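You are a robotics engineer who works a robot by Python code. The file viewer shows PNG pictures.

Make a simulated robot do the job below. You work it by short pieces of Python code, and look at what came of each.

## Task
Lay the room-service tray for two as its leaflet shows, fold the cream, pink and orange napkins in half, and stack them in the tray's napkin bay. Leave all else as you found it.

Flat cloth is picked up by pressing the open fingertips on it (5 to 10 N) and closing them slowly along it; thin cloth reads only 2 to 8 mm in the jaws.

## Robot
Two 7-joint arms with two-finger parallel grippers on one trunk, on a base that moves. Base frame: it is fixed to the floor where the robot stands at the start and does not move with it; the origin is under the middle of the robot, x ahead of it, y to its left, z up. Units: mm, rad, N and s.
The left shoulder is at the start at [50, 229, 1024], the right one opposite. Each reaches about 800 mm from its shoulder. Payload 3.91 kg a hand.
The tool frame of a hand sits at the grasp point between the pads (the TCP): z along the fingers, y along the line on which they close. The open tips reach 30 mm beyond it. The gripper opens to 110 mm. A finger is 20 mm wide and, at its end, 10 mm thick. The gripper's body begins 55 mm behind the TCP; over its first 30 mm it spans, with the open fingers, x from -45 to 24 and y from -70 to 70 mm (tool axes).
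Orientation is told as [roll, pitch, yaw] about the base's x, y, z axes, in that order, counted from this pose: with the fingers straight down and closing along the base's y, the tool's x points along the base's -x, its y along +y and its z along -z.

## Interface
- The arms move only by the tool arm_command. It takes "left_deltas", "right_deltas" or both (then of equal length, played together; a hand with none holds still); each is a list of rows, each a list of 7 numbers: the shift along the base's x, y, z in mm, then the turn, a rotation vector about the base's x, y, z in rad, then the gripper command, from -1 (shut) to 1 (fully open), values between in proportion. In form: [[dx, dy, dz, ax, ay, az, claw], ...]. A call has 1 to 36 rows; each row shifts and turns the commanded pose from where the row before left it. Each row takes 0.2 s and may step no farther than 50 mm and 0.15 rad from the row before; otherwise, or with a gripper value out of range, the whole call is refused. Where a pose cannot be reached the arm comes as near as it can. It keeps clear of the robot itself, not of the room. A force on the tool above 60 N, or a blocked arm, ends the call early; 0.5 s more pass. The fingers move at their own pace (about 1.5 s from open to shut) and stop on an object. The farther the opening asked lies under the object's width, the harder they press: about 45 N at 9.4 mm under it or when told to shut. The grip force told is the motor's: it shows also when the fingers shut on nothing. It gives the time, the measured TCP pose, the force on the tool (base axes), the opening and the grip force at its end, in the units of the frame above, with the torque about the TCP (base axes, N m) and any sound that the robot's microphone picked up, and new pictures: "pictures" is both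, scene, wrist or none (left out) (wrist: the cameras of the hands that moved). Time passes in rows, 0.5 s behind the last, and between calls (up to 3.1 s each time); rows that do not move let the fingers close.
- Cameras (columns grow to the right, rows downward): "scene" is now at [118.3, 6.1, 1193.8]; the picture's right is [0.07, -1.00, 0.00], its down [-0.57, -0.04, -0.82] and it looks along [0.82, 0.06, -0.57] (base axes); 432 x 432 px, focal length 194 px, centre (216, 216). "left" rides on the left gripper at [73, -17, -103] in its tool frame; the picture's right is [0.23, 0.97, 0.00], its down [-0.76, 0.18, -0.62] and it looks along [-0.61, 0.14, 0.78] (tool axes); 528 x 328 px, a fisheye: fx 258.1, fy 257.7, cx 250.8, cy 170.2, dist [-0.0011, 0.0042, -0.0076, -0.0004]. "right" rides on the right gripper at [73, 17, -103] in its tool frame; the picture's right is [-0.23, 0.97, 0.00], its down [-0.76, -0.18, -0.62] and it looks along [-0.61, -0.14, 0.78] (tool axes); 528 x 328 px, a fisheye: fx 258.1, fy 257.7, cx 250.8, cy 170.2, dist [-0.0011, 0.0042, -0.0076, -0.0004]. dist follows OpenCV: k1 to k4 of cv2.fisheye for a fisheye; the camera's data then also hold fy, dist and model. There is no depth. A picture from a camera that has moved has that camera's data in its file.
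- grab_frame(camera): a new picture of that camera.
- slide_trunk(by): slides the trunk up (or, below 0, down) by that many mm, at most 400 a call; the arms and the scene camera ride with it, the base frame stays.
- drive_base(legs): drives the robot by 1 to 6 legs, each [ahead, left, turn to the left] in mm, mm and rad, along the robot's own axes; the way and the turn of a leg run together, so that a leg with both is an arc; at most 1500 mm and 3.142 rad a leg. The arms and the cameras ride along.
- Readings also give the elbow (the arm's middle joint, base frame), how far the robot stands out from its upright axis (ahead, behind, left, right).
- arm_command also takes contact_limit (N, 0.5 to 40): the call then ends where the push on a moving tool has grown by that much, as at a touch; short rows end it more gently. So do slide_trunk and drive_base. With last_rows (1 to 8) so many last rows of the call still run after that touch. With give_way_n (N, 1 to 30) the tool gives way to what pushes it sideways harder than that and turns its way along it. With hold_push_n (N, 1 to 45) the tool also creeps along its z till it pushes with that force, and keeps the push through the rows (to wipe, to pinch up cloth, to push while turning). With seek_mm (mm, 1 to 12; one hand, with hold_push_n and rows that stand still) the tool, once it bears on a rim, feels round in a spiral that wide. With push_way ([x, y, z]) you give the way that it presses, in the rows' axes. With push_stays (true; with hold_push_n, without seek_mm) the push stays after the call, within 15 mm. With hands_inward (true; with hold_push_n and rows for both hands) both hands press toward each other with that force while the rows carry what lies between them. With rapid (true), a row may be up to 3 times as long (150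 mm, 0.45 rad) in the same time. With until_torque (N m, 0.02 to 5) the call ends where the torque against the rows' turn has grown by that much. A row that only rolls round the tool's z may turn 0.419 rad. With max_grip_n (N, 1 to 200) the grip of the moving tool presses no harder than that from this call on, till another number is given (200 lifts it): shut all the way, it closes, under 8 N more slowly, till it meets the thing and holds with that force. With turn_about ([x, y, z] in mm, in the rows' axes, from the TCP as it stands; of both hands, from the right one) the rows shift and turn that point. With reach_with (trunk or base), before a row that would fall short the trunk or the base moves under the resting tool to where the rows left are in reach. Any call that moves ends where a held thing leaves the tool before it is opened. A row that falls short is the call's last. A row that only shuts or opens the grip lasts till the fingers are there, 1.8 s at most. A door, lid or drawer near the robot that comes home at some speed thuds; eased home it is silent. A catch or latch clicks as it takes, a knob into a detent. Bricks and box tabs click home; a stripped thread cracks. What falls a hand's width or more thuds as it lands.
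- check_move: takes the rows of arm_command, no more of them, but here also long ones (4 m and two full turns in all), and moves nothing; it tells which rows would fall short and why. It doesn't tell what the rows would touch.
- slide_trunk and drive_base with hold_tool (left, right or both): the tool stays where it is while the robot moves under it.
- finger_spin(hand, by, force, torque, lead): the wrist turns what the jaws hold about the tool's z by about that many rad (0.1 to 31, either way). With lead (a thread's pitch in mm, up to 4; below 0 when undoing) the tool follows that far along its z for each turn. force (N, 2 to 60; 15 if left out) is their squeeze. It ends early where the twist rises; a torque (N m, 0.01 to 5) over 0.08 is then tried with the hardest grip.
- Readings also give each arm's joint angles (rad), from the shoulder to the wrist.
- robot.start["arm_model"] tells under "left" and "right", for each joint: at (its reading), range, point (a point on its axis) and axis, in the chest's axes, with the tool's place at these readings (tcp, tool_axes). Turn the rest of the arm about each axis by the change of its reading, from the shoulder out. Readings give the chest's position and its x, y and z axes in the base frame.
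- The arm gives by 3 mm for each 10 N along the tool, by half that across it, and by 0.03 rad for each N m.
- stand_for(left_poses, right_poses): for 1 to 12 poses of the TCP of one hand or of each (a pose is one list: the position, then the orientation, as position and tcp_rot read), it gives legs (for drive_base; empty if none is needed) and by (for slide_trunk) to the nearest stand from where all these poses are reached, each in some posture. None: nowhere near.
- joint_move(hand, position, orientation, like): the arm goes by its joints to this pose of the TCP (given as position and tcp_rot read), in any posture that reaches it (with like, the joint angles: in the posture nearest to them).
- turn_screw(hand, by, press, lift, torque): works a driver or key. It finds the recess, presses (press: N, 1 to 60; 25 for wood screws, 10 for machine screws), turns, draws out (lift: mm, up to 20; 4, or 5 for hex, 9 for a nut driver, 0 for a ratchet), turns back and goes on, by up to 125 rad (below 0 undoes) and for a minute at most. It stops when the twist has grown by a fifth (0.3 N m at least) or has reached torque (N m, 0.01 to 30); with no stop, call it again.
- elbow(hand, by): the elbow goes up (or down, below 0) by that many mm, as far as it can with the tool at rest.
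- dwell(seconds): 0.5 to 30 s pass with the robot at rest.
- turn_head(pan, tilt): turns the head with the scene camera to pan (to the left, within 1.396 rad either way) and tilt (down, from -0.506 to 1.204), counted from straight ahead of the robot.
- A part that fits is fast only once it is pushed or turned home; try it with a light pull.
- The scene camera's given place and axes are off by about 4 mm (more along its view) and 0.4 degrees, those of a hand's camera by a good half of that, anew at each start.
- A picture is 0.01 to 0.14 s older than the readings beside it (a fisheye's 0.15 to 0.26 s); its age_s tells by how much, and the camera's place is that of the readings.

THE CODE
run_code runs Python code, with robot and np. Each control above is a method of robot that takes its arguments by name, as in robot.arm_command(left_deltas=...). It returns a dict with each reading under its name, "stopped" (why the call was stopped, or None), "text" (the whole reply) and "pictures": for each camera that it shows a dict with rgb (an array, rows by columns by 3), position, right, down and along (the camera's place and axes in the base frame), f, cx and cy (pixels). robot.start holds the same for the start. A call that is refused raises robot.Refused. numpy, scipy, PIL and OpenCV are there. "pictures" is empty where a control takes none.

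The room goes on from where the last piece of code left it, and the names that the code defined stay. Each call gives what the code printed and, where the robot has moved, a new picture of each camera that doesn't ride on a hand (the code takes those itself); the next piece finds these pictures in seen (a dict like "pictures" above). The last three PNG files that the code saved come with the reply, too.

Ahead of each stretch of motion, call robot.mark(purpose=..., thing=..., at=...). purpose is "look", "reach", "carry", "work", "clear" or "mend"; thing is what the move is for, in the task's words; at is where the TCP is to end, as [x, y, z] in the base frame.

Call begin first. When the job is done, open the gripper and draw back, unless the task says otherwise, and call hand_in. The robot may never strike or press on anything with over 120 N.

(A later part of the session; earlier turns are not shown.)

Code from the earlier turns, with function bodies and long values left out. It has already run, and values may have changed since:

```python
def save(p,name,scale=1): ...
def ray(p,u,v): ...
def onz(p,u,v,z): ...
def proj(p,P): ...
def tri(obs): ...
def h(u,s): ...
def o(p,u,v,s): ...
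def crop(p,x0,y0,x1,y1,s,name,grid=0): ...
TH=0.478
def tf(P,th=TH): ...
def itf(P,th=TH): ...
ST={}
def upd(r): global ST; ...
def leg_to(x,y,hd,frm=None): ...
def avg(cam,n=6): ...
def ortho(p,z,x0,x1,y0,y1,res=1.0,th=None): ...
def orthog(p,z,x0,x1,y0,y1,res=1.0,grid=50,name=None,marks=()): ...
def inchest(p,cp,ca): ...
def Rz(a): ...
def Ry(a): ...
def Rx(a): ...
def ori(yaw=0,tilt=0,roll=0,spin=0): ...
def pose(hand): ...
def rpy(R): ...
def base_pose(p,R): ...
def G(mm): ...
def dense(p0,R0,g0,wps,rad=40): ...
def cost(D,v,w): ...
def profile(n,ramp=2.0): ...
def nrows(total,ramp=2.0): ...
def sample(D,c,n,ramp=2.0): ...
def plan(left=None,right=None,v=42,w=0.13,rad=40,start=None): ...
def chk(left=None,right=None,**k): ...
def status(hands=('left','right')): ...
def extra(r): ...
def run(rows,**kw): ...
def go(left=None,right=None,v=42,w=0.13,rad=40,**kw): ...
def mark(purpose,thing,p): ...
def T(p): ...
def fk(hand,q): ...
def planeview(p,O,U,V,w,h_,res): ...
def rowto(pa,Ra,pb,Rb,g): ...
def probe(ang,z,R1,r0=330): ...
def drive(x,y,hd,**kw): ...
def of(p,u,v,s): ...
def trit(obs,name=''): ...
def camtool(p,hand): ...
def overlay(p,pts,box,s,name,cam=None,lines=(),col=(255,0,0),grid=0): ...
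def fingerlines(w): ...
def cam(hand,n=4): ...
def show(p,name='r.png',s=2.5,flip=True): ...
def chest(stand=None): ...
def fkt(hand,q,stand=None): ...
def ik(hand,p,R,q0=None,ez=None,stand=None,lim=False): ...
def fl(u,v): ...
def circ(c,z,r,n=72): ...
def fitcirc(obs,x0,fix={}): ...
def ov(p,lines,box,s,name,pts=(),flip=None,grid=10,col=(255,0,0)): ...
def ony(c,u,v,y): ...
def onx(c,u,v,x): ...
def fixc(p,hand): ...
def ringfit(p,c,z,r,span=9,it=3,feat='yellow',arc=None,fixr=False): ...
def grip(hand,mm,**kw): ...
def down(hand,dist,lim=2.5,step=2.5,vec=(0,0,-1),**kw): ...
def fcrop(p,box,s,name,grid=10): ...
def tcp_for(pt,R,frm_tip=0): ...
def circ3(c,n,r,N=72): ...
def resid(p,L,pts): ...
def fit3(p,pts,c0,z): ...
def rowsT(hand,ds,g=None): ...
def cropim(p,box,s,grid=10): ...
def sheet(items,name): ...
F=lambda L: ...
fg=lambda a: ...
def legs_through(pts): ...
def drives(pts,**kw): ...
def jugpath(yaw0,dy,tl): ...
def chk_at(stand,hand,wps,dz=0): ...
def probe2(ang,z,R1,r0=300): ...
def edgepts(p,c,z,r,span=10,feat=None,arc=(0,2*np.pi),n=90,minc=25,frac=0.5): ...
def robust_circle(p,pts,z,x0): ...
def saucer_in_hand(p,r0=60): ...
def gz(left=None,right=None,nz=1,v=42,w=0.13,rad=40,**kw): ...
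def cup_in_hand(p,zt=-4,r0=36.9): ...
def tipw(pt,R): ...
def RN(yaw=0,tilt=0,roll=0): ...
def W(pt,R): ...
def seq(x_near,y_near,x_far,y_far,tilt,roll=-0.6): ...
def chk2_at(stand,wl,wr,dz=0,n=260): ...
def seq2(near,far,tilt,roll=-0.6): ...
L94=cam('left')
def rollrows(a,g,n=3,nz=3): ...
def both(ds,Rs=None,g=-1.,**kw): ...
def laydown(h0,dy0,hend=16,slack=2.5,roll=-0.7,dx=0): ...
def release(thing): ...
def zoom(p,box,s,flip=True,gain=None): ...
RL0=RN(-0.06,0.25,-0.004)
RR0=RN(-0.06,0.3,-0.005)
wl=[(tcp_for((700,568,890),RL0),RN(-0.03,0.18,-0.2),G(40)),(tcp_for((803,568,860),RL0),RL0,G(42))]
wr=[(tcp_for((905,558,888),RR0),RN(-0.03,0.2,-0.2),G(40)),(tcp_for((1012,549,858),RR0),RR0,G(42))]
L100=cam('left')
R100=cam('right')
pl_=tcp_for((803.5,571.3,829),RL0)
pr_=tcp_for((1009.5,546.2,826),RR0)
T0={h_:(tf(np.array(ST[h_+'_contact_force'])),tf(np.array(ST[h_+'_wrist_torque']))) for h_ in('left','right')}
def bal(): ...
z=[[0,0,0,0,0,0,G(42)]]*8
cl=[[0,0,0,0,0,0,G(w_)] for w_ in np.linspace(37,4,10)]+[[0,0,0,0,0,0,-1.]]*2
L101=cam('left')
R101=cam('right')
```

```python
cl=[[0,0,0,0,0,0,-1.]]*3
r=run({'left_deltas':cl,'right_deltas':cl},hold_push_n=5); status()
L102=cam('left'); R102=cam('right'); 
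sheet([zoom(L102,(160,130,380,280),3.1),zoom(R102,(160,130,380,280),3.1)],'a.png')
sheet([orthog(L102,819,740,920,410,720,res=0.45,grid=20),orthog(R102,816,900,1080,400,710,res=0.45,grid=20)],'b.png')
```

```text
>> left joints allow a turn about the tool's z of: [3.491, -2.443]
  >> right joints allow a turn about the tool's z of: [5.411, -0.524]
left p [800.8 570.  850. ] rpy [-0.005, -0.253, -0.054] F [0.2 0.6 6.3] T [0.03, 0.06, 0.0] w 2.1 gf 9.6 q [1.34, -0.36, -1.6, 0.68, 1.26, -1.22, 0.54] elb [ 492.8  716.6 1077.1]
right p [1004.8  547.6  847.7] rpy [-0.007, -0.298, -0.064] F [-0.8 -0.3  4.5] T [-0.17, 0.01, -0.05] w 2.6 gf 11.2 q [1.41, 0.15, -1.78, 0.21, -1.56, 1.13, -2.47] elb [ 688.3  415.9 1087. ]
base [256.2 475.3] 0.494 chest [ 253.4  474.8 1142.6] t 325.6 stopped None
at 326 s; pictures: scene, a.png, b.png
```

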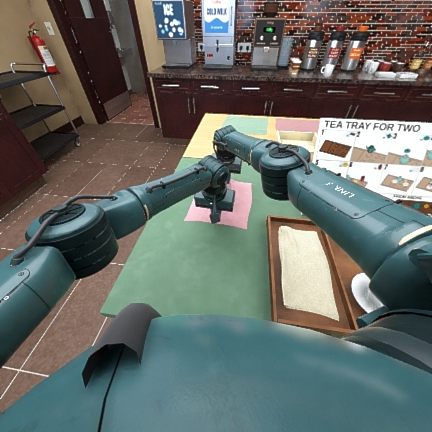

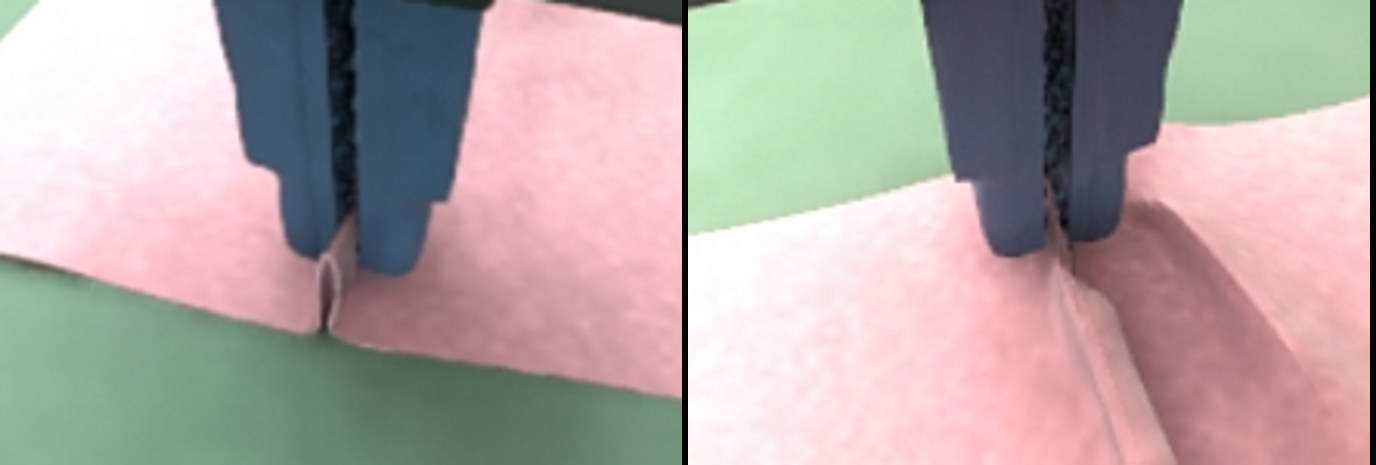

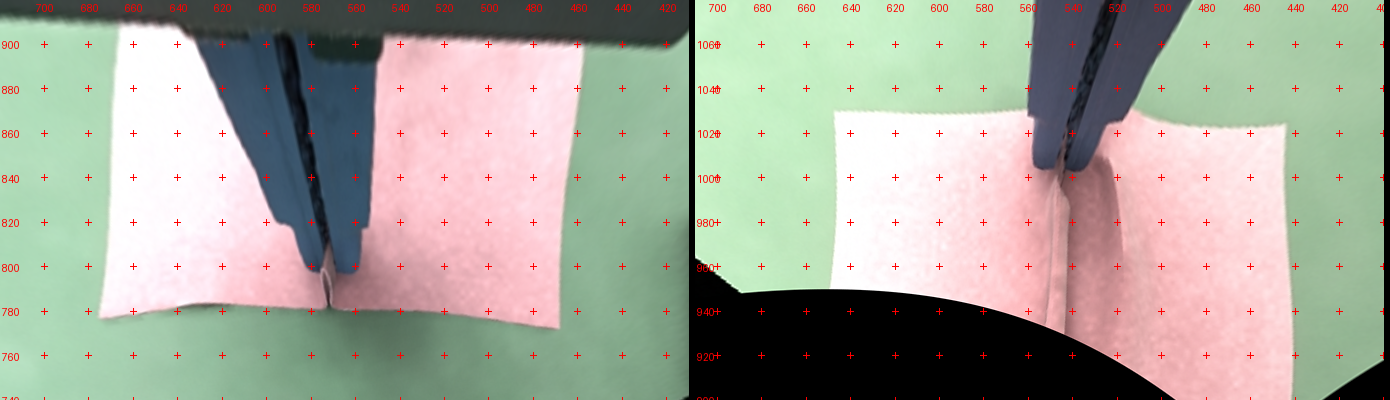

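```python
def tips(): return {h_:pose(h_)[0]+30*pose(h_)[1][:,2] for h_ in('left','right')}
tp=tips(); print(tp)
Cs=(233.6,321.3,0.445); X,Y,H=ST['robot x, y, heading']; B=np.r_[tf([X,Y,0])[:2],0]; dH=H-TH-Cs[2]
def fromC(p): return B+Rz(dH)@(np.array(p,float)-[Cs[0],Cs[1],0])
goalC={'left':np.array([568.,263,968]),'right':np.array([568+203.5,254.2,965])}
Wb={}
for h_ in('left','right'):
    P,R=pose(h_); Rf=Rz(0.06+dH)@R; g=fromC(goalC[h_]); d=g-tp[h_]
    w1=tp[h_]+[-14,0,70]; Rm=Rz((0.06+dH)*0.3)@R; w2=tp[h_]+d*0.3; w2[2]=g[2]+2
    Wb[h_]=[(tcp_for(w1,R),R,-1.),(tcp_for(w2,Rm),Rm,-1.),(tcp_for(g,Rf),Rf,-1.)]
print(chk(**Wb),Wb['left'][-1][0],Wb['right'][-1][0])
# lay-down test at C
tst={}
for h_,tl in(('left',0.25),('right',0.3)):
    tst[h_]=[W(goalC[h_]+d,RN(0,tl,-0.7*f)) for d,f in(((0,0,0),0),((0,-6,-32),.14),((0,10,-46),.3),((0,55,-84),.65),((0,92,-123),1),((0,134,-75),1))]
print(chk2_at(Cs,tst['left'],tst['right']))
```

```text
{'left': array([808.3, 569.5, 821. ]), 'right': array([1013.6,  546.9,  819. ])}
(11, 'every row is in reach') [585.5 433.2 997. ] [787.9 434.5 993.7]
every row is in reach
at 326 s; pictures: scene
```

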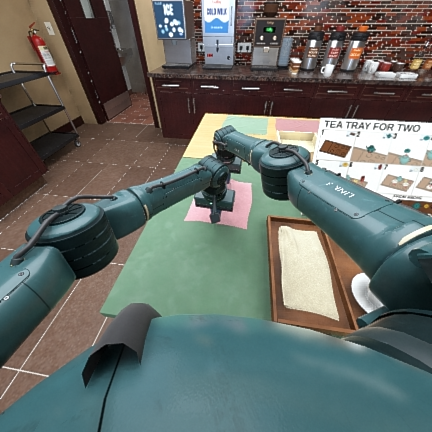

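```python
rows=plan(**Wb,v=26,rad=[40,40])
for k in rows: rows[k]=[[0,0,0,0,0,0,-1.]]*2+rows[k]
mark('work','pink napkin',Wb['right'][-1][0])
run(rows); status()
L103=cam('left'); R103=cam('right'); 
sheet([zoom(L103,(120,100,420,328),2.3),zoom(R103,(120,100,420,328),2.3)],'a.png')
```

```text
>> left joints allow a turn about the tool's z of: [4.538, -1.571]
  >> right joints allow a turn about the tool's z of: [4.712, -1.222]
left p [585.7 432.9 994.8] rpy [-0.007, -0.248, 0.049] F [ 0.9 -0.  -0.2] T [0.0, 0.09, 0.0] w 2.1 gf 8.9 q [1.59, -0.34, -1.47, 1.66, 1.35, -1.65, 1.53] elb [ 499.5  728.9 1150. ]
right p [787.9 434.6 991. ] rpy [-0.003, -0.301, 0.039] F [-0.3  0.8  0.5] T [-0.1, -0.0, -0.03] w 2.6 gf 10.8 q [1.89, 1.08, -1.85, 2.04, -1.73, 1.46, -1.72] elb [ 670.2  139.3 1189.9]
base [256.2 475.3] 0.494 chest [ 254.5  475.1 1143. ] t 329.7 stopped None
at 330 s; pictures: scene, a.png
```

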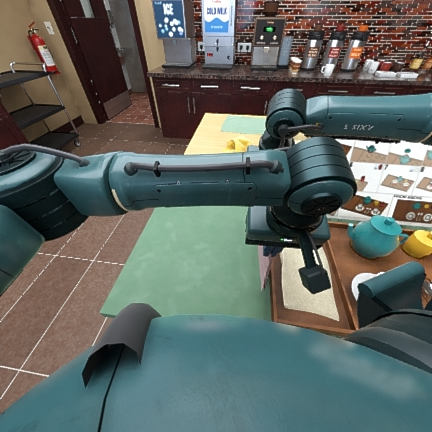

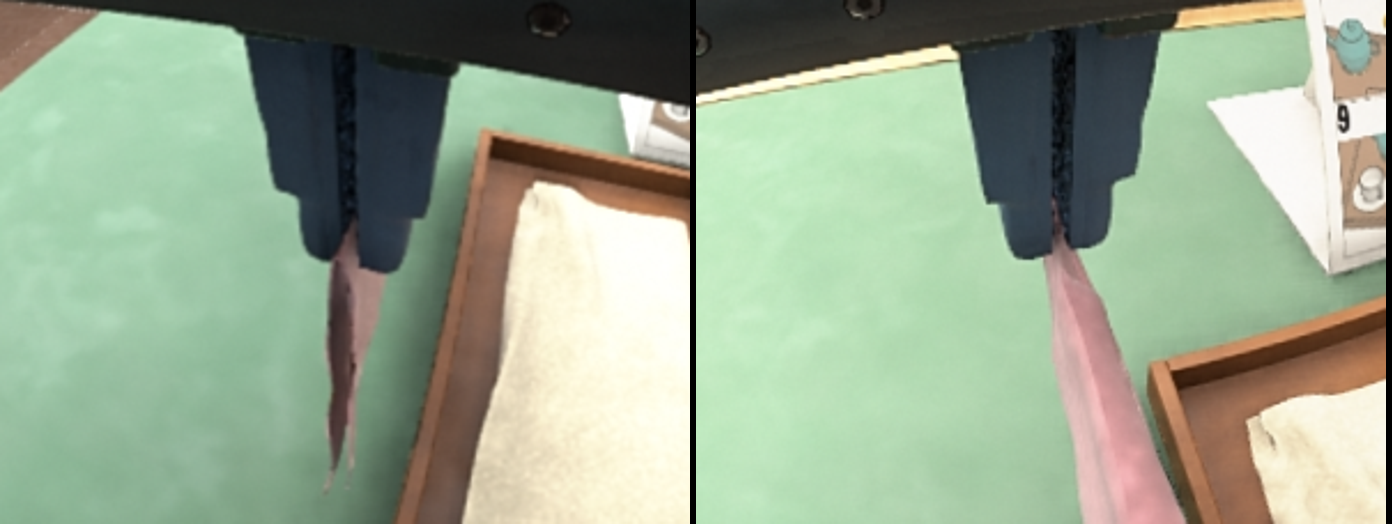

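```python
mark('carry','pink napkin',[765,365,862])
drive(*Cs)
L104=cam('left'); R104=cam('right'); print(tips())
sheet([zoom(L104,(120,100,420,328),2.3),zoom(R104,(120,100,420,328),2.3)],'a.png')
sheet([orthog(L104,824,480,700,200,420,res=0.4,grid=20),orthog(R104,822,660,880,190,410,res=0.4,grid=20)],'b.png')
```

```text
left p [563.  264.9 994.7] rpy [-0.008, -0.257, 0.0] F [0.6 0.1 0.2] T [-0.02, 0.08, -0.01] w 2.1 gf 9.6 q [1.59, -0.34, -1.47, 1.66, 1.34, -1.65, 1.54] elb [ 490.5  564.6 1150.1]
right p [764.6 256.2 991.5] rpy [-0.004, -0.299, -0.01] F [-0.3  0.6  0.5] T [-0.08, -0.02, -0.02] w 2.6 gf 10.4 q [1.89, 1.07, -1.85, 2.04, -1.73, 1.46, -1.72] elb [ 632.8  -32.8 1190. ]
base [234.7 324.3] 0.441 chest [ 233.7  323.5 1142.9] t 331.7 stopped None
{'left': array([570.6, 264.7, 965.7]), 'right': array([773.4, 256. , 962.8])}
at 332 s; pictures: scene, a.png, b.png
```

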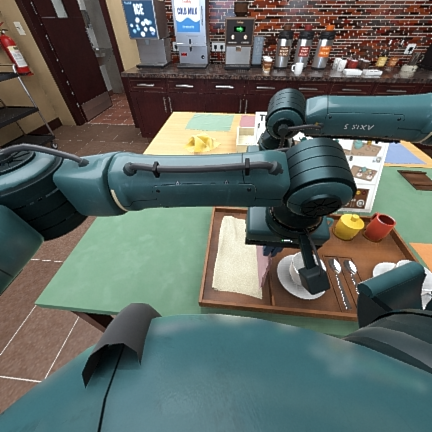

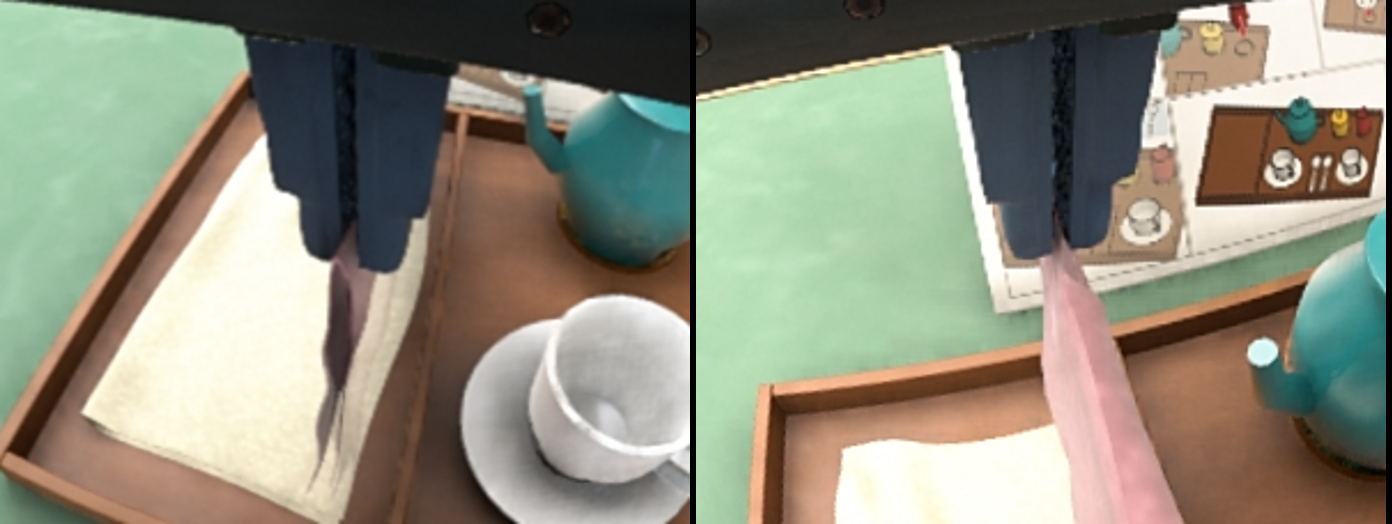

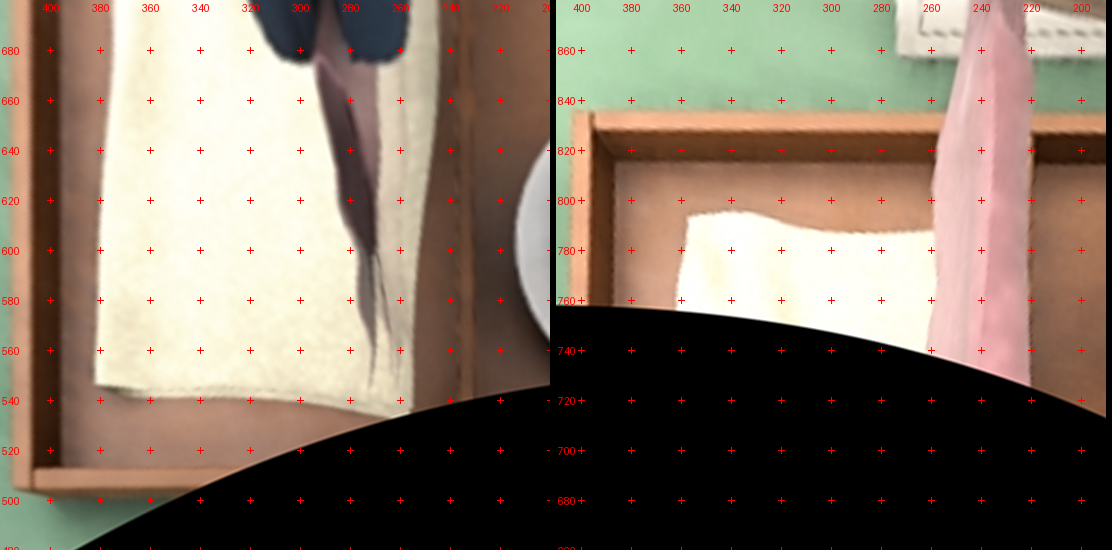

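```python
Wb=laydown(141.7,-1.6,hend=20.5,slack=0.5,dx=-1.5)
print(chk(**Wb))
mark('carry','pink napkin',Wb['right'][-1][0])
gz(**Wb,v=14,w=0.07,rad=12,nz=1)
L105=cam('left'); R105=cam('right'); S105=avg('scene',4)
sheet([zoom(L105,(120,100,420,328),2.3),zoom(R105,(120,100,420,328),2.3)],'a.png')
orthog(S105,834,490,850,200,430,res=0.45,grid=20,name='c.png')
```

```text
(8, 'every row is in reach')
  >> left joints allow a turn about the tool's z of: [6.283, -2.269]
  >> right joints allow a turn about the tool's z of: [4.712, -1.222]
left p [562.3 373.6 865.6] rpy [-0.726, -0.196, 0.169] F [ 0.3 -1.   0.6] T [0.15, 0.05, 0.01] w 2.1 gf 9.2 q [1.09, 0.41, -1.56, 1.99, 1.15, -0.84, 1.21] elb [ 369.8  757.7 1008.9]
right p [762.8 364.7 863.2] rpy [-0.723, -0.238, 0.192] F [0.3 0.5 0. ] T [-0.03, 0.08, -0.03] w 2.6 gf 10.6 q [1.58, 0.25, -2.06, 1.38, -1.79, 1.78, -1.66] elb [ 677.4  214.3 1136. ]
base [234.6 323.9] 0.441 chest [ 233.7  322.9 1143.9] t 335.9 stopped None
at 336 s; pictures: scene, a.png, c.png
```

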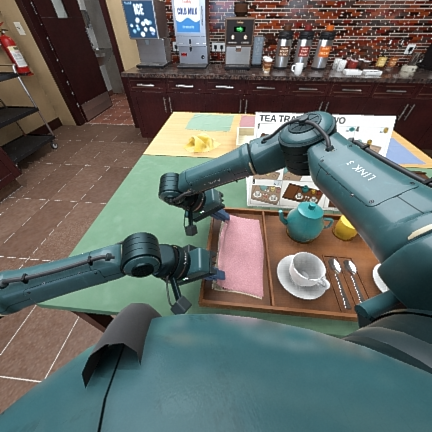

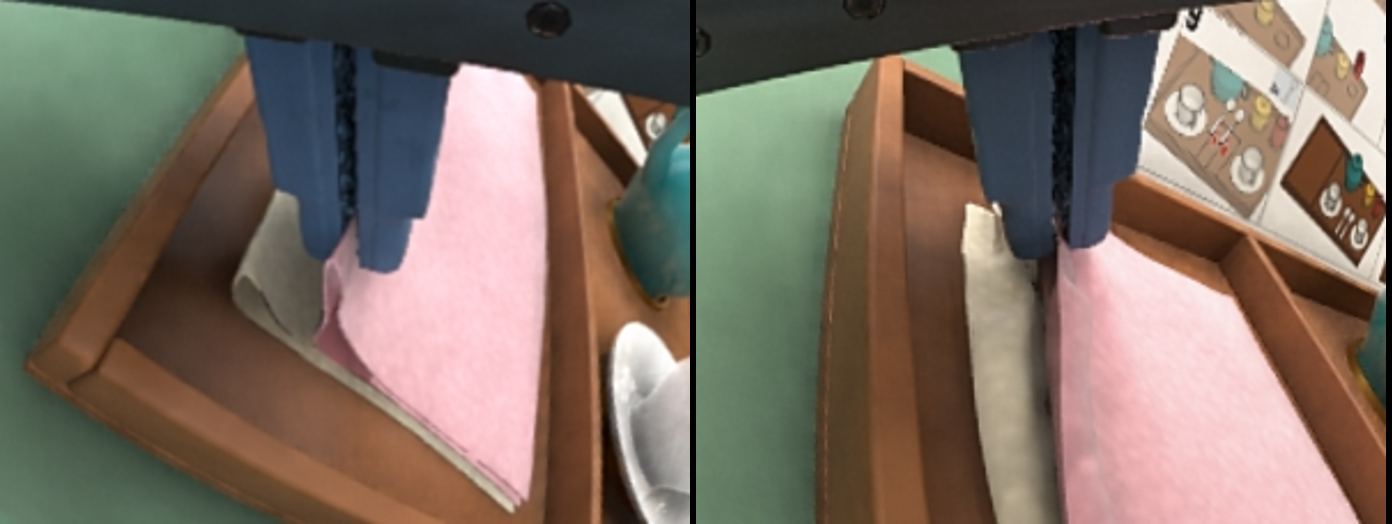

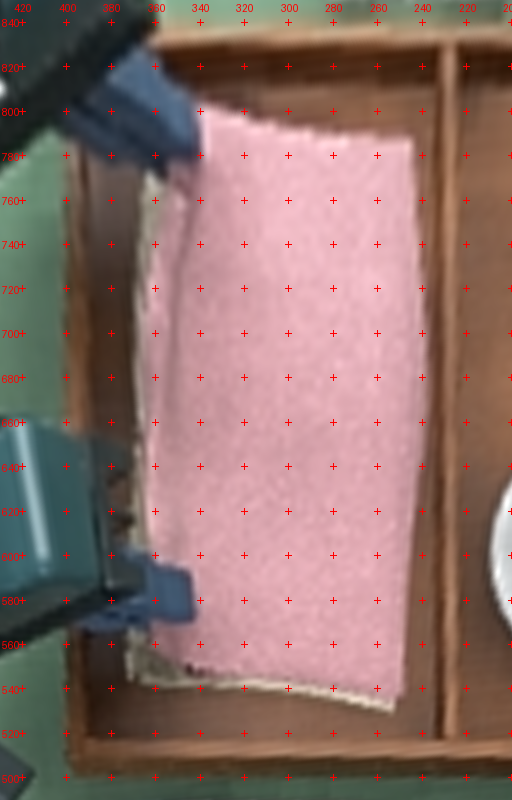

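```python
release('pink napkin')
L106=cam('left'); R106=cam('right'); S106=avg('scene',4)
sheet([zoom(L106,(150,100,450,328),2.3),zoom(R106,(150,100,450,328),2.3)],'a.png')
orthog(S106,836,490,850,200,430,res=0.45,grid=20,name='c.png')
```

```text
>> left joints allow a turn about the tool's z of: [6.283, -2.269]
  >> right joints allow a turn about the tool's z of: [4.712, -1.222]
left p [562.3 373.6 866. ] rpy [-0.726, -0.196, 0.169] F [ 0.2 -1.   0.4] T [0.13, 0.03, 0.01] w 13.1 gf 0.1 q [1.09, 0.41, -1.56, 1.99, 1.15, -0.84, 1.21] elb [ 370.2  757.7 1010.1]
right p [762.8 365.  863.2] rpy [-0.726, -0.236, 0.187] F [-0.2  0.3  0.1] T [0.01, 0.04, 0.02] w 13.4 gf 0.1 q [1.58, 0.25, -2.06, 1.37, -1.79, 1.78, -1.66] elb [ 678.   215.1 1136.1]
base [234.6 323.9] 0.441 chest [ 233.7  322.9 1143.9] t 336.9 stopped None
  >> left joints allow a turn about the tool's z of: [4.189, -1.92]
  >> right joints allow a turn about the tool's z of: [4.712, -1.222]
left p [561.7 415.8 914.9] rpy [-0.728, -0.199, 0.169] F [ 0.3 -0.9  0.5] T [0.13, 0.05, 0.0] w 20.6 gf 0.1 q [1.18, 0.54, -1.47, 2.08, 1.33, -0.89, 1.13] elb [ 351.6  789.9 1039.8]
right p [762.7 407.1 911.4] rpy [-0.726, -0.236, 0.185] F [0.2 0.7 0.3] T [-0.02, 0.09, -0.04] w 19.5 gf 0.0 q [1.66, 0.13, -2.04, 1.25, -1.69, 1.84, -1.72] elb [ 665.9  248.4 1162. ]
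base [234.6 323.9] 0.441 chest [ 233.7  322.9 1143.4] t 339.5 stopped None
at 340 s; pictures: scene, a.png, c.png
```

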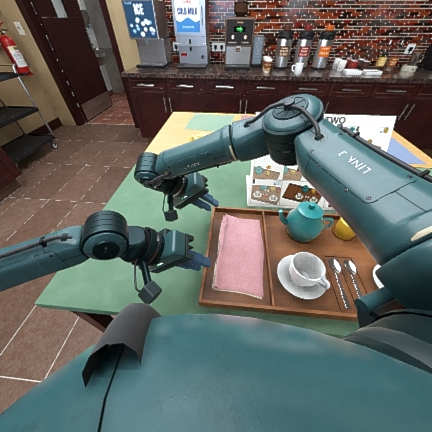

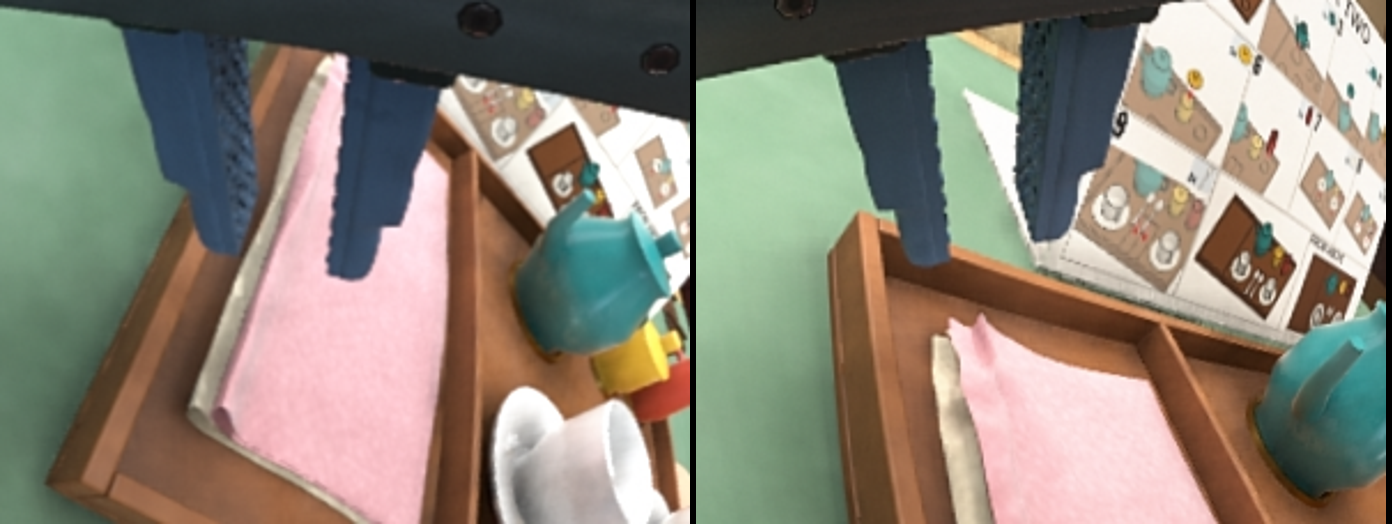

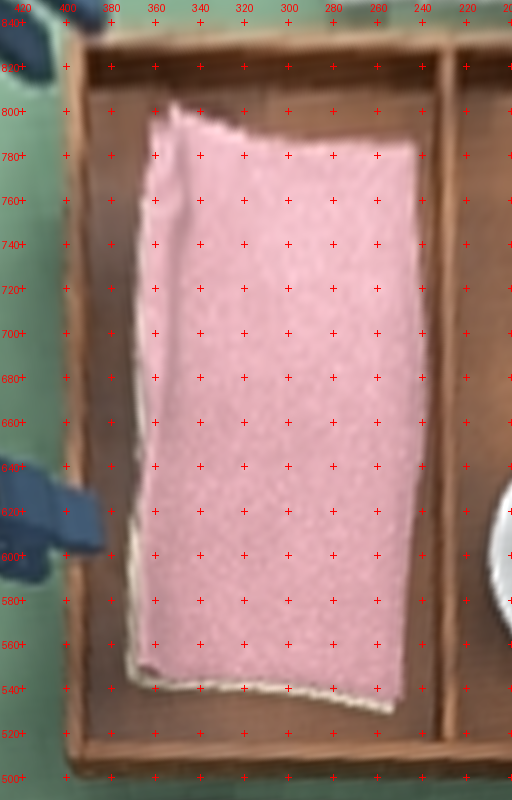

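```python
O=(207,-258,0.445); RO=RN(-0.02,0,-0.005)
X,Y,H=ST['robot x, y, heading']; B=tf([X,Y,0])[:2]; off=np.r_[B-np.array(O[:2]),0]
nl=np.array([519,-316,985.]); fr=np.array([724,-329,985.])
wl=[(tcp_for(nl+off+[8,70,-10],RO),RN(-0.01,0.08,-0.3),G(35)),(tcp_for(nl+off,RO),RO,G(42))]
wr=[(tcp_for(fr+off+[8,70,-10],RO),RN(-0.01,0.1,-0.3),G(35)),(tcp_for(fr+off,RO),RO,G(42))]
print(chk(left=wl,right=wr))
zs=(985,860,818,960,1072,960)
print(chk2_at(O,[W((519,-316,z_),RO) for z_ in zs],[W((724,-329,z_),RO) for z_ in zs]))
```

```text
(8, 'every row is in reach')
every row is in reach
at 340 s; pictures: scene
```

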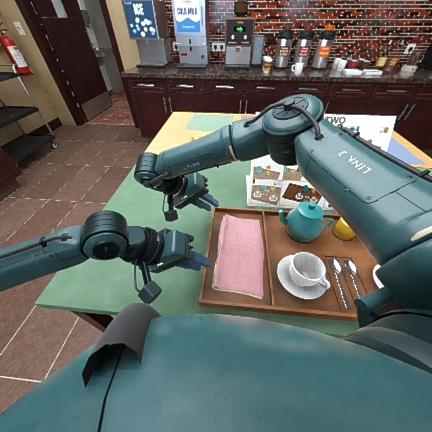

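```python
mark('reach','orange napkin',[724,-329,846])
go(left=wl,right=wr,v=38,rad=50)
drive(*O)
S107=avg('scene',6)
orthog(S107,823,470,860,-500,100,res=0.6,grid=50,name='b.png')
L107=cam('left'); R107=cam('right')
sheet([orthog(L107,820,470,780,-470,-170,res=0.5,grid=50),orthog(R107,816,470,780,-470,-170,res=0.5,grid=50)],'a.png')
```

```text
>> left joints allow a turn about the tool's z of: [4.363, -1.571]
  >> right joints allow a turn about the tool's z of: [4.887, -1.047]
left p [ 546.3  265.1 1014.7] rpy [0.002, 0.003, -0.017] F [0.6 0.1 0.4] T [-0.02, 0.09, 0.01] w 41.9 gf 0.0 q [1.71, -0.35, -1.47, 1.52, 1.7, -1.63, 1.43] elb [ 488.7  558.6 1184.9]
right p [ 751.3  252.7 1014.9] rpy [-0.004, 0.002, -0.016] F [-0.1  0.9  0.2] T [-0.12, -0.02, 0.02] w 41.9 gf 0.0 q [1.85, 1.04, -1.73, 1.86, -1.41, 1.62, -1.88] elb [ 638.4  -24.5 1188.9]
base [234.6 323.9] 0.441 chest [ 233.7  322.9 1143.6] t 341.6 stopped None
left p [ 522.  -312.3 1014.7] rpy [0.0, 0.002, -0.005] F [ 0.5 -0.1  0.3] T [0.02, 0.07, 0.0] w 41.9 gf 0.1 q [1.71, -0.35, -1.47, 1.53, 1.7, -1.63, 1.43] elb [ 460.4  -17.8 1184.1]
right p [ 727.2 -322.4 1015.1] rpy [-0.005, 0.002, -0.003] F [-0.4  0.7  0.3] T [-0.1, -0.06, 0.03] w 41.9 gf 0.1 q [1.85, 1.04, -1.73, 1.86, -1.41, 1.62, -1.88] elb [ 617.  -600.2 1189. ]
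base [ 209.8 -258.4] 0.454 chest [ 208.7 -258.4 1143.6] t 346.5 stopped None
at 346 s; pictures: scene, b.png, a.png
```

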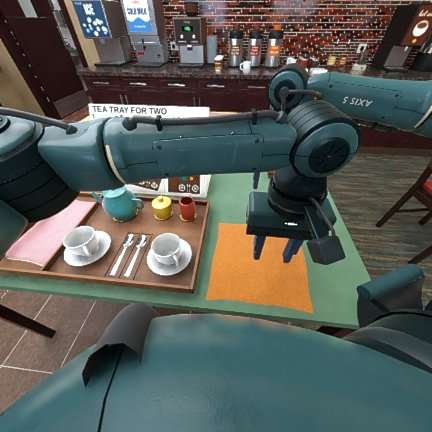

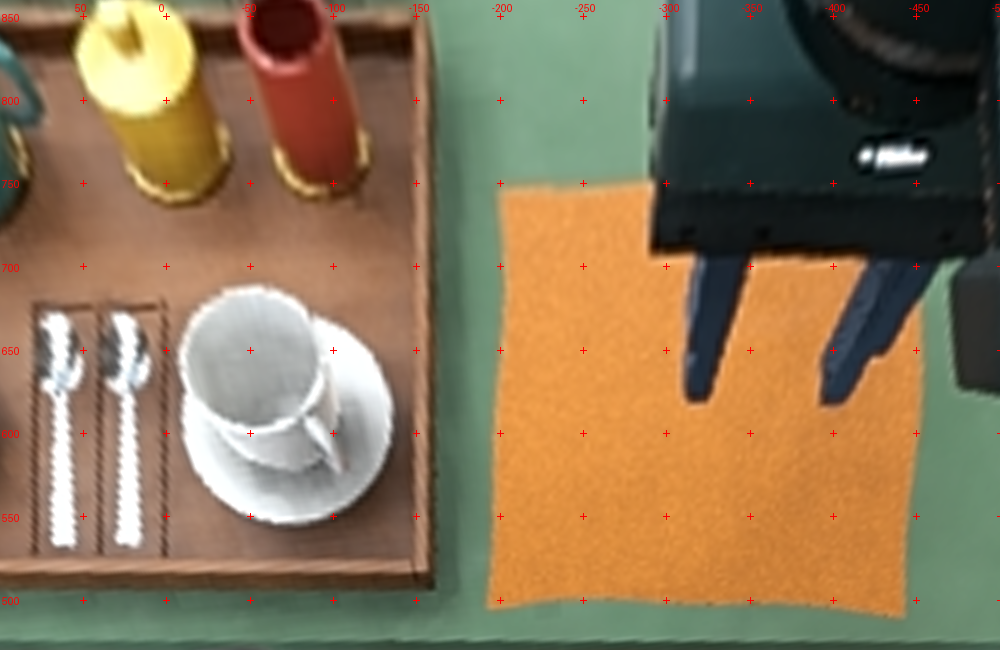

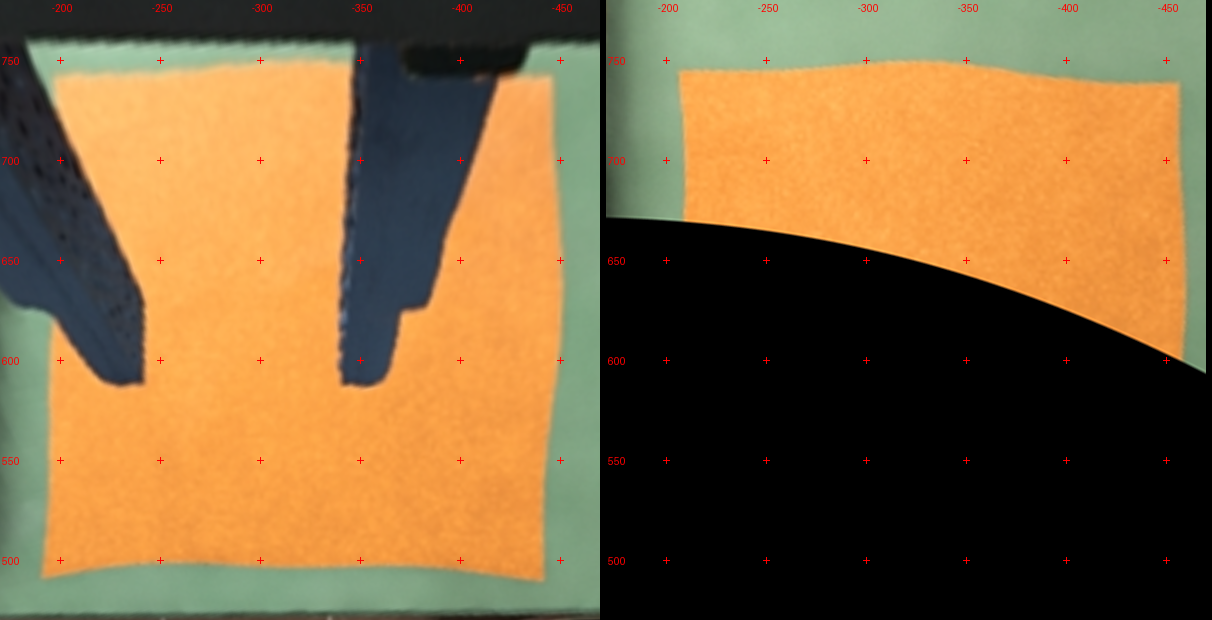

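```python
RL0=RN(-0.022,0,-0.004); RR0=RN(-0.022,0,-0.006)
pl_=tcp_for((521,-317.3,830),RL0); pr_=tcp_for((727,-329.5,826),RR0)
go(left=[(pl_,RL0,G(44))],right=[(pr_,RR0,G(44))],v=30)
T0={h_:(tf(np.array(ST[h_+'_contact_force'])),tf(np.array(ST[h_+'_wrist_torque']))) for h_ in('left','right')}
z=[[0,0,0,0,0,0,G(44)]]*9
mark('work','orange napkin',pr_-[0,0,10])
r=run({'left_deltas':z,'right_deltas':z},hold_push_n=8); status(); bal()
L108=cam('left'); R108=cam('right')
sheet([orthog(L108,820,470,620,-470,-170,res=0.45,grid=20),orthog(R108,815,640,790,-480,-180,res=0.45,grid=20)],'a.png')
```

```text
>> left joints allow a turn about the tool's z of: [4.363, -1.571]
  >> right joints allow a turn about the tool's z of: [4.887, -1.047]
left p [ 521.2 -316.8  860.3] rpy [-0.005, -0.002, -0.02] F [ 0.7 -0.1  0.2] T [0.02, 0.1, -0.01] w 45.0 gf 0.1 q [1.47, -0.38, -1.79, 1.5, 1.49, -1.37, 1.42] elb [ 461.6  -26.3 1109.1]
right p [ 726.7 -328.4  855.8] rpy [-0.011, 0.002, -0.019] F [-0.5  0.9  0.3] T [-0.12, -0.06, 0.03] w 45.0 gf 0.0 q [1.58, 1.03, -1.9, 1.84, -1.65, 1.28, -1.85] elb [ 624.7 -593.9 1136.8]
base [ 209.7 -258.2] 0.454 chest [ 208.7 -257.9 1141.6] t 348.5 stopped None
  >> left joints allow a turn about the tool's z of: [4.363, -1.571]
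  >> right joints allow a turn about the tool's z of: [4.887, -1.047]
left p [ 520.7 -317.1  850.8] rpy [-0.007, -0.004, -0.021] F [ 0.4 -0.2  7.1] T [0.04, 0.14, -0.01] w 43.4 gf 0.1 q [1.45, -0.38, -1.81, 1.48, 1.47, -1.36, 1.41] elb [ 461.6  -28.5 1103.1]
right p [ 727.4 -328.2  848.8] rpy [-0.004, 0.0, -0.024] F [-1.9  1.3  8.6] T [-0.22, -0.02, -0.01] w 42.1 gf 1.0 q [1.56, 1.03, -1.9, 1.83, -1.66, 1.25, -1.85] elb [ 625.3 -593.2 1134. ]
base [ 209.7 -258.2] 0.454 chest [ 208.  -257.4 1141.6] t 350.7 stopped None
left F [-0.4 -0.   6.9] load at y 2.8
right F [-1.4  0.4  8.3] load at y -12.6
at 351 s; pictures: scene, a.png
```

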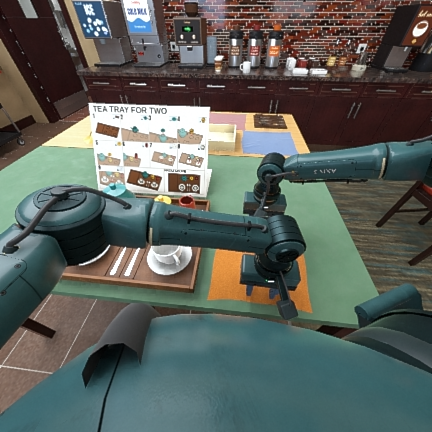

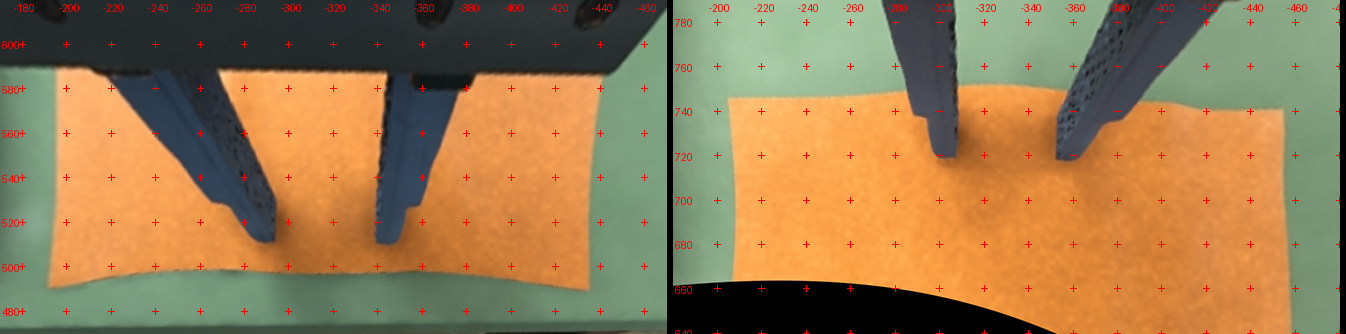

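```python
S108=avg('scene',6); L108b=cam('left')
sheet([orthog(S107,823,470,620,-470,-170,res=0.45,grid=20),orthog(S108,823,470,620,-470,-170,res=0.45,grid=20)],'a.png')
sheet([orthog(L94,820,470,620,410,710,res=0.45,grid=20),zoom(L108b,(0,0,528,328),1.3)],'b.png')
```

```text
at 351 s; pictures: a.png, b.png
```

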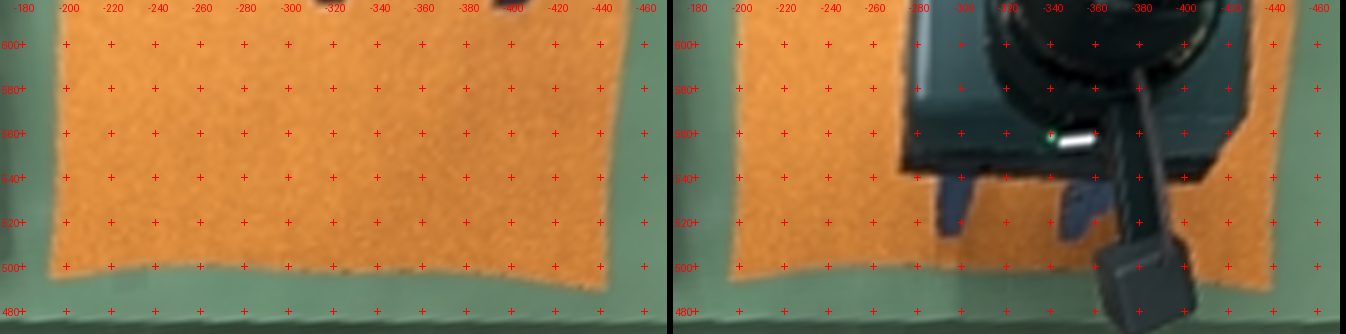

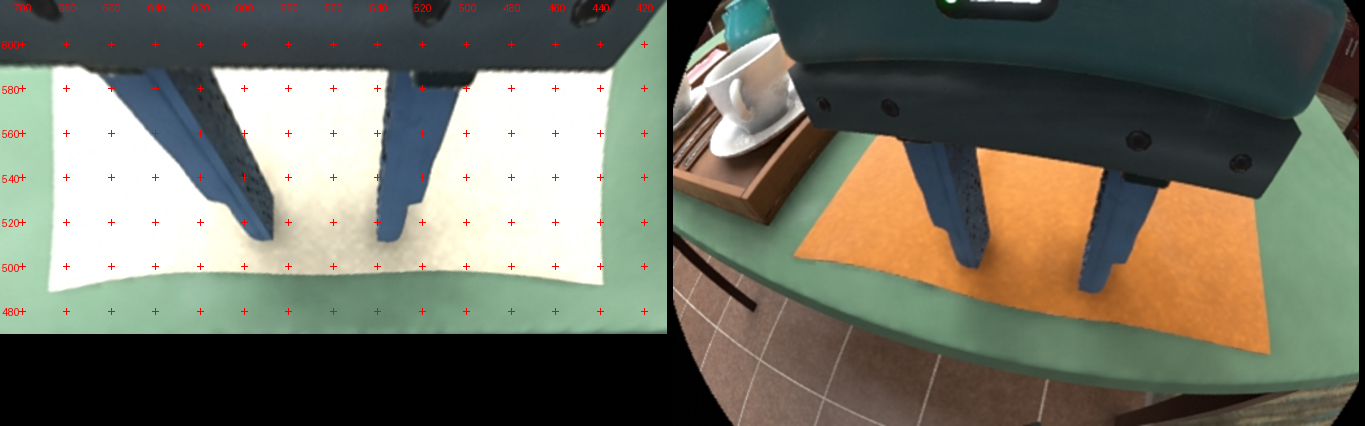

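```python
cl=[[0,0,0,0,0,0,G(w_)] for w_ in np.linspace(38,4,8)]+[[0,0,0,0,0,0,-1.]]*3
r=run({'left_deltas':cl,'right_deltas':cl},hold_push_n=8); status()
L109=cam('left'); R109=cam('right'); 
sheet([zoom(L109,(160,130,380,280),3.1),zoom(R109,(160,130,380,280),3.1)],'a.png')
sheet([orthog(L109,820,470,620,-470,-170,res=0.45,grid=20),orthog(R109,816,640,790,-480,-180,res=0.45,grid=20)],'b.png')
```

```text
>> left joints allow a turn about the tool's z of: [4.363, -1.571]
  >> right joints allow a turn about the tool's z of: [4.887, -1.047]
left p [ 520.7 -316.7  850.8] rpy [-0.007, -0.004, -0.017] F [1.2 1.  6.6] T [0.02, 0.06, -0.02] w 7.0 gf 14.8 q [1.45, -0.38, -1.81, 1.49, 1.47, -1.36, 1.42] elb [ 461.3  -27.2 1101.9]
right p [ 727.1 -328.   848.8] rpy [-0.002, -0.009, -0.021] F [ 0.1 -0.   8.7] T [-0.1, -0.02, 0.05] w 1.9 gf 44.7 q [1.56, 1.03, -1.89, 1.83, -1.67, 1.25, -1.84] elb [ 624.9 -593.8 1134.1]
base [ 209.7 -258.2] 0.454 chest [ 208.1 -257.5 1141.6] t 359.5 stopped None
at 360 s; pictures: scene, a.png, b.png
```

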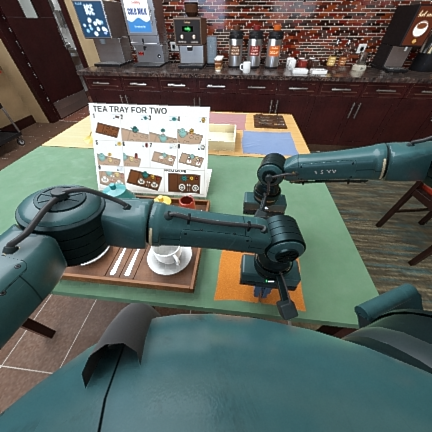

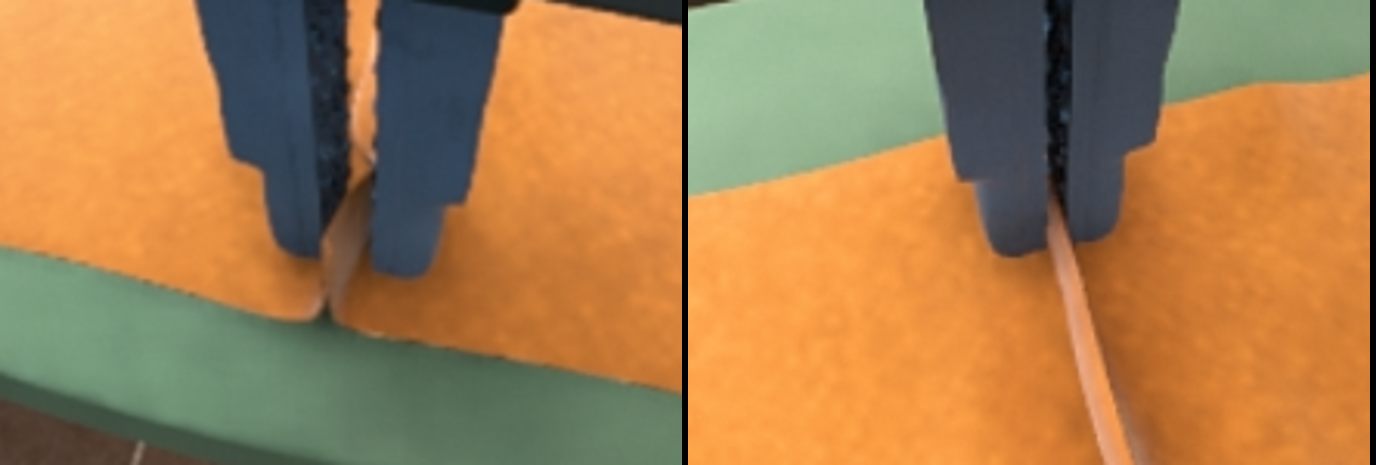

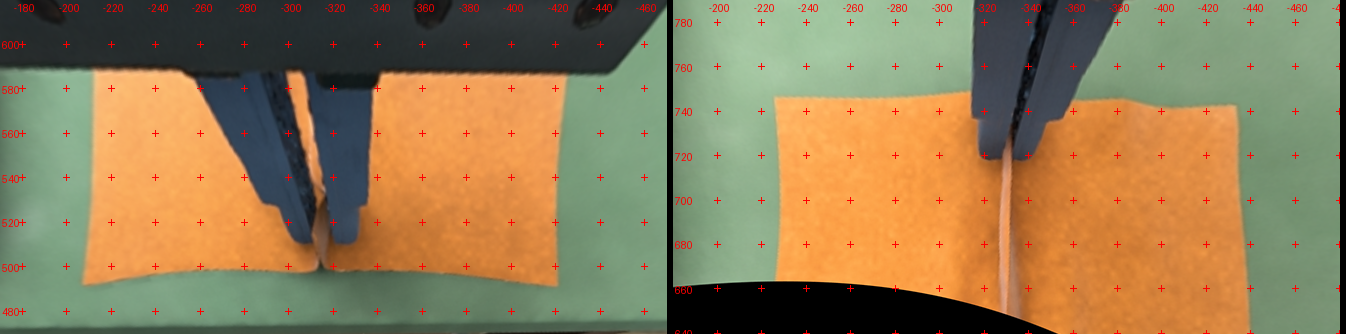

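```python
run({'left_deltas':[[0,0,0,0,0,0,-1.]]*3},max_grip_n=40); status(['left'])
L110=cam('left'); zoom(L110,(160,130,380,280),4).save('a.png')
```

```text
>> left joints allow a turn about the tool's z of: [4.363, -1.571]
left p [ 521.7 -315.8  850.8] rpy [-0.003, -0.004, -0.024] F [2.7 2.6 8.8] T [0.12, 0.04, 0.0] w 1.9 gf 44.9 q [1.45, -0.38, -1.81, 1.48, 1.47, -1.37, 1.41] elb [ 461.3  -27.2 1101.9]
base [ 209.8 -258.1] 0.454 chest [ 208.2 -257.3 1141.6] t 360.2 stopped None
at 360 s; pictures: scene, a.png
```

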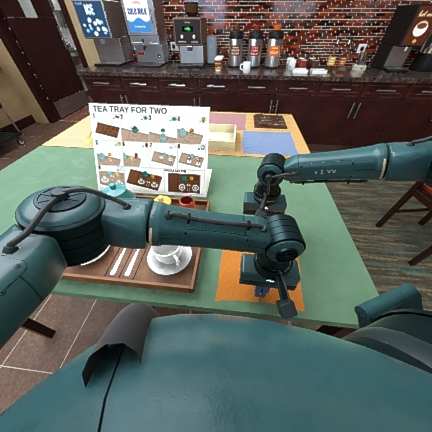

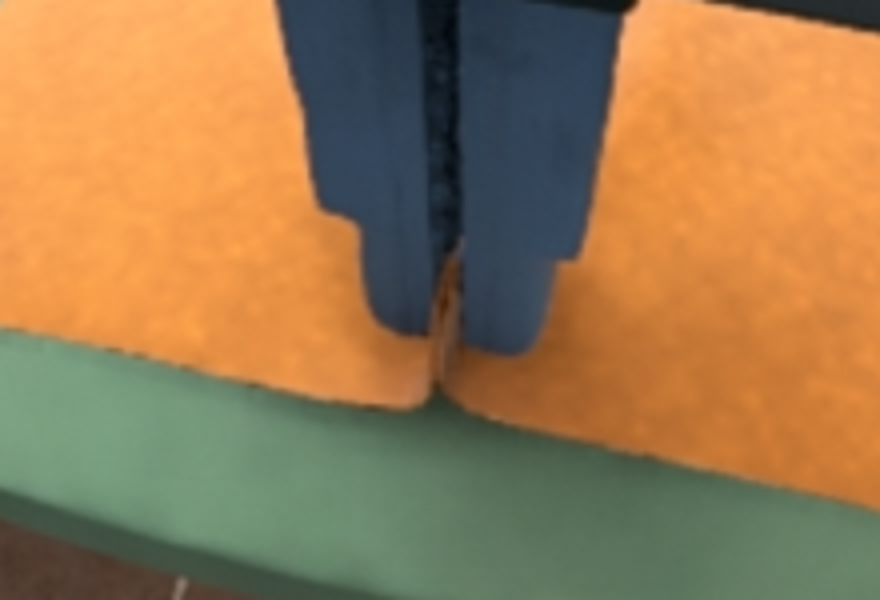

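```python
tp=tips(); print(tp)
X,Y,H=ST['robot x, y, heading']; B=np.r_[tf([X,Y,0])[:2],0]; dH=H-TH-Cs[2]
goalC={'left':np.array([563.,268,1080]),'right':np.array([563+203.5,259.2,1078])}
Wb={}
for h_ in('left','right'):
    P,R=pose(h_); Rf=Rz(0.02+dH)@R; g=fromC(goalC[h_])
    Wb[h_]=[(tcp_for(tp[h_]+[0,0,100],R),R,-1.),(tcp_for(g,Rf),Rf,-1.)]
c=chk(**Wb); print(c,Wb['left'][-1][0],Wb['right'][-1][0])
if 'every row' in c[1]:
    mark('work','orange napkin',Wb['right'][-1][0])
    gz(**Wb,v=28,rad=40,nz=0)
    L111=cam('left'); R111=cam('right'); S111=avg('scene',3)
    sheet([zoom(L111,(120,100,420,328),2.3),zoom(R111,(120,100,420,328),2.3)],'a.png')
```

```text
{'left': array([ 521.8, -315.9,  820.8]), 'right': array([ 727.4, -328.1,  818.8])}
(9, 'every row is in reach') [ 539.5 -308.4 1110. ] [ 742.9 -315.4 1108. ]
  >> left joints allow a turn about the tool's z of: [4.363, -1.745]
  >> right joints allow a turn about the tool's z of: [5.061, -1.047]
left p [ 539.  -309.2 1106.7] rpy [-0.004, 0.004, 0.004] F [ 0.6  0.  -0.2] T [-0.01, 0.07, -0.02] w 1.9 gf 45.3 q [1.96, -0.35, -1.38, 1.36, 1.92, -1.69, 1.31] elb [ 443.3  -26.8 1254. ]
right p [ 742.8 -316.1 1103.5] rpy [-0.007, -0.004, 0.004] F [-0.7  0.7  0.3] T [-0.08, -0.09, 0.02] w 1.9 gf 44.9 q [1.99, 0.96, -1.66, 1.69, -1.3, 1.8, -1.94] elb [ 620.4 -580.7 1221. ]
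base [ 209.7 -258.2] 0.454 chest [ 209.  -257.7 1143. ] t 363.0 stopped None
at 363 s; pictures: scene, a.png
```

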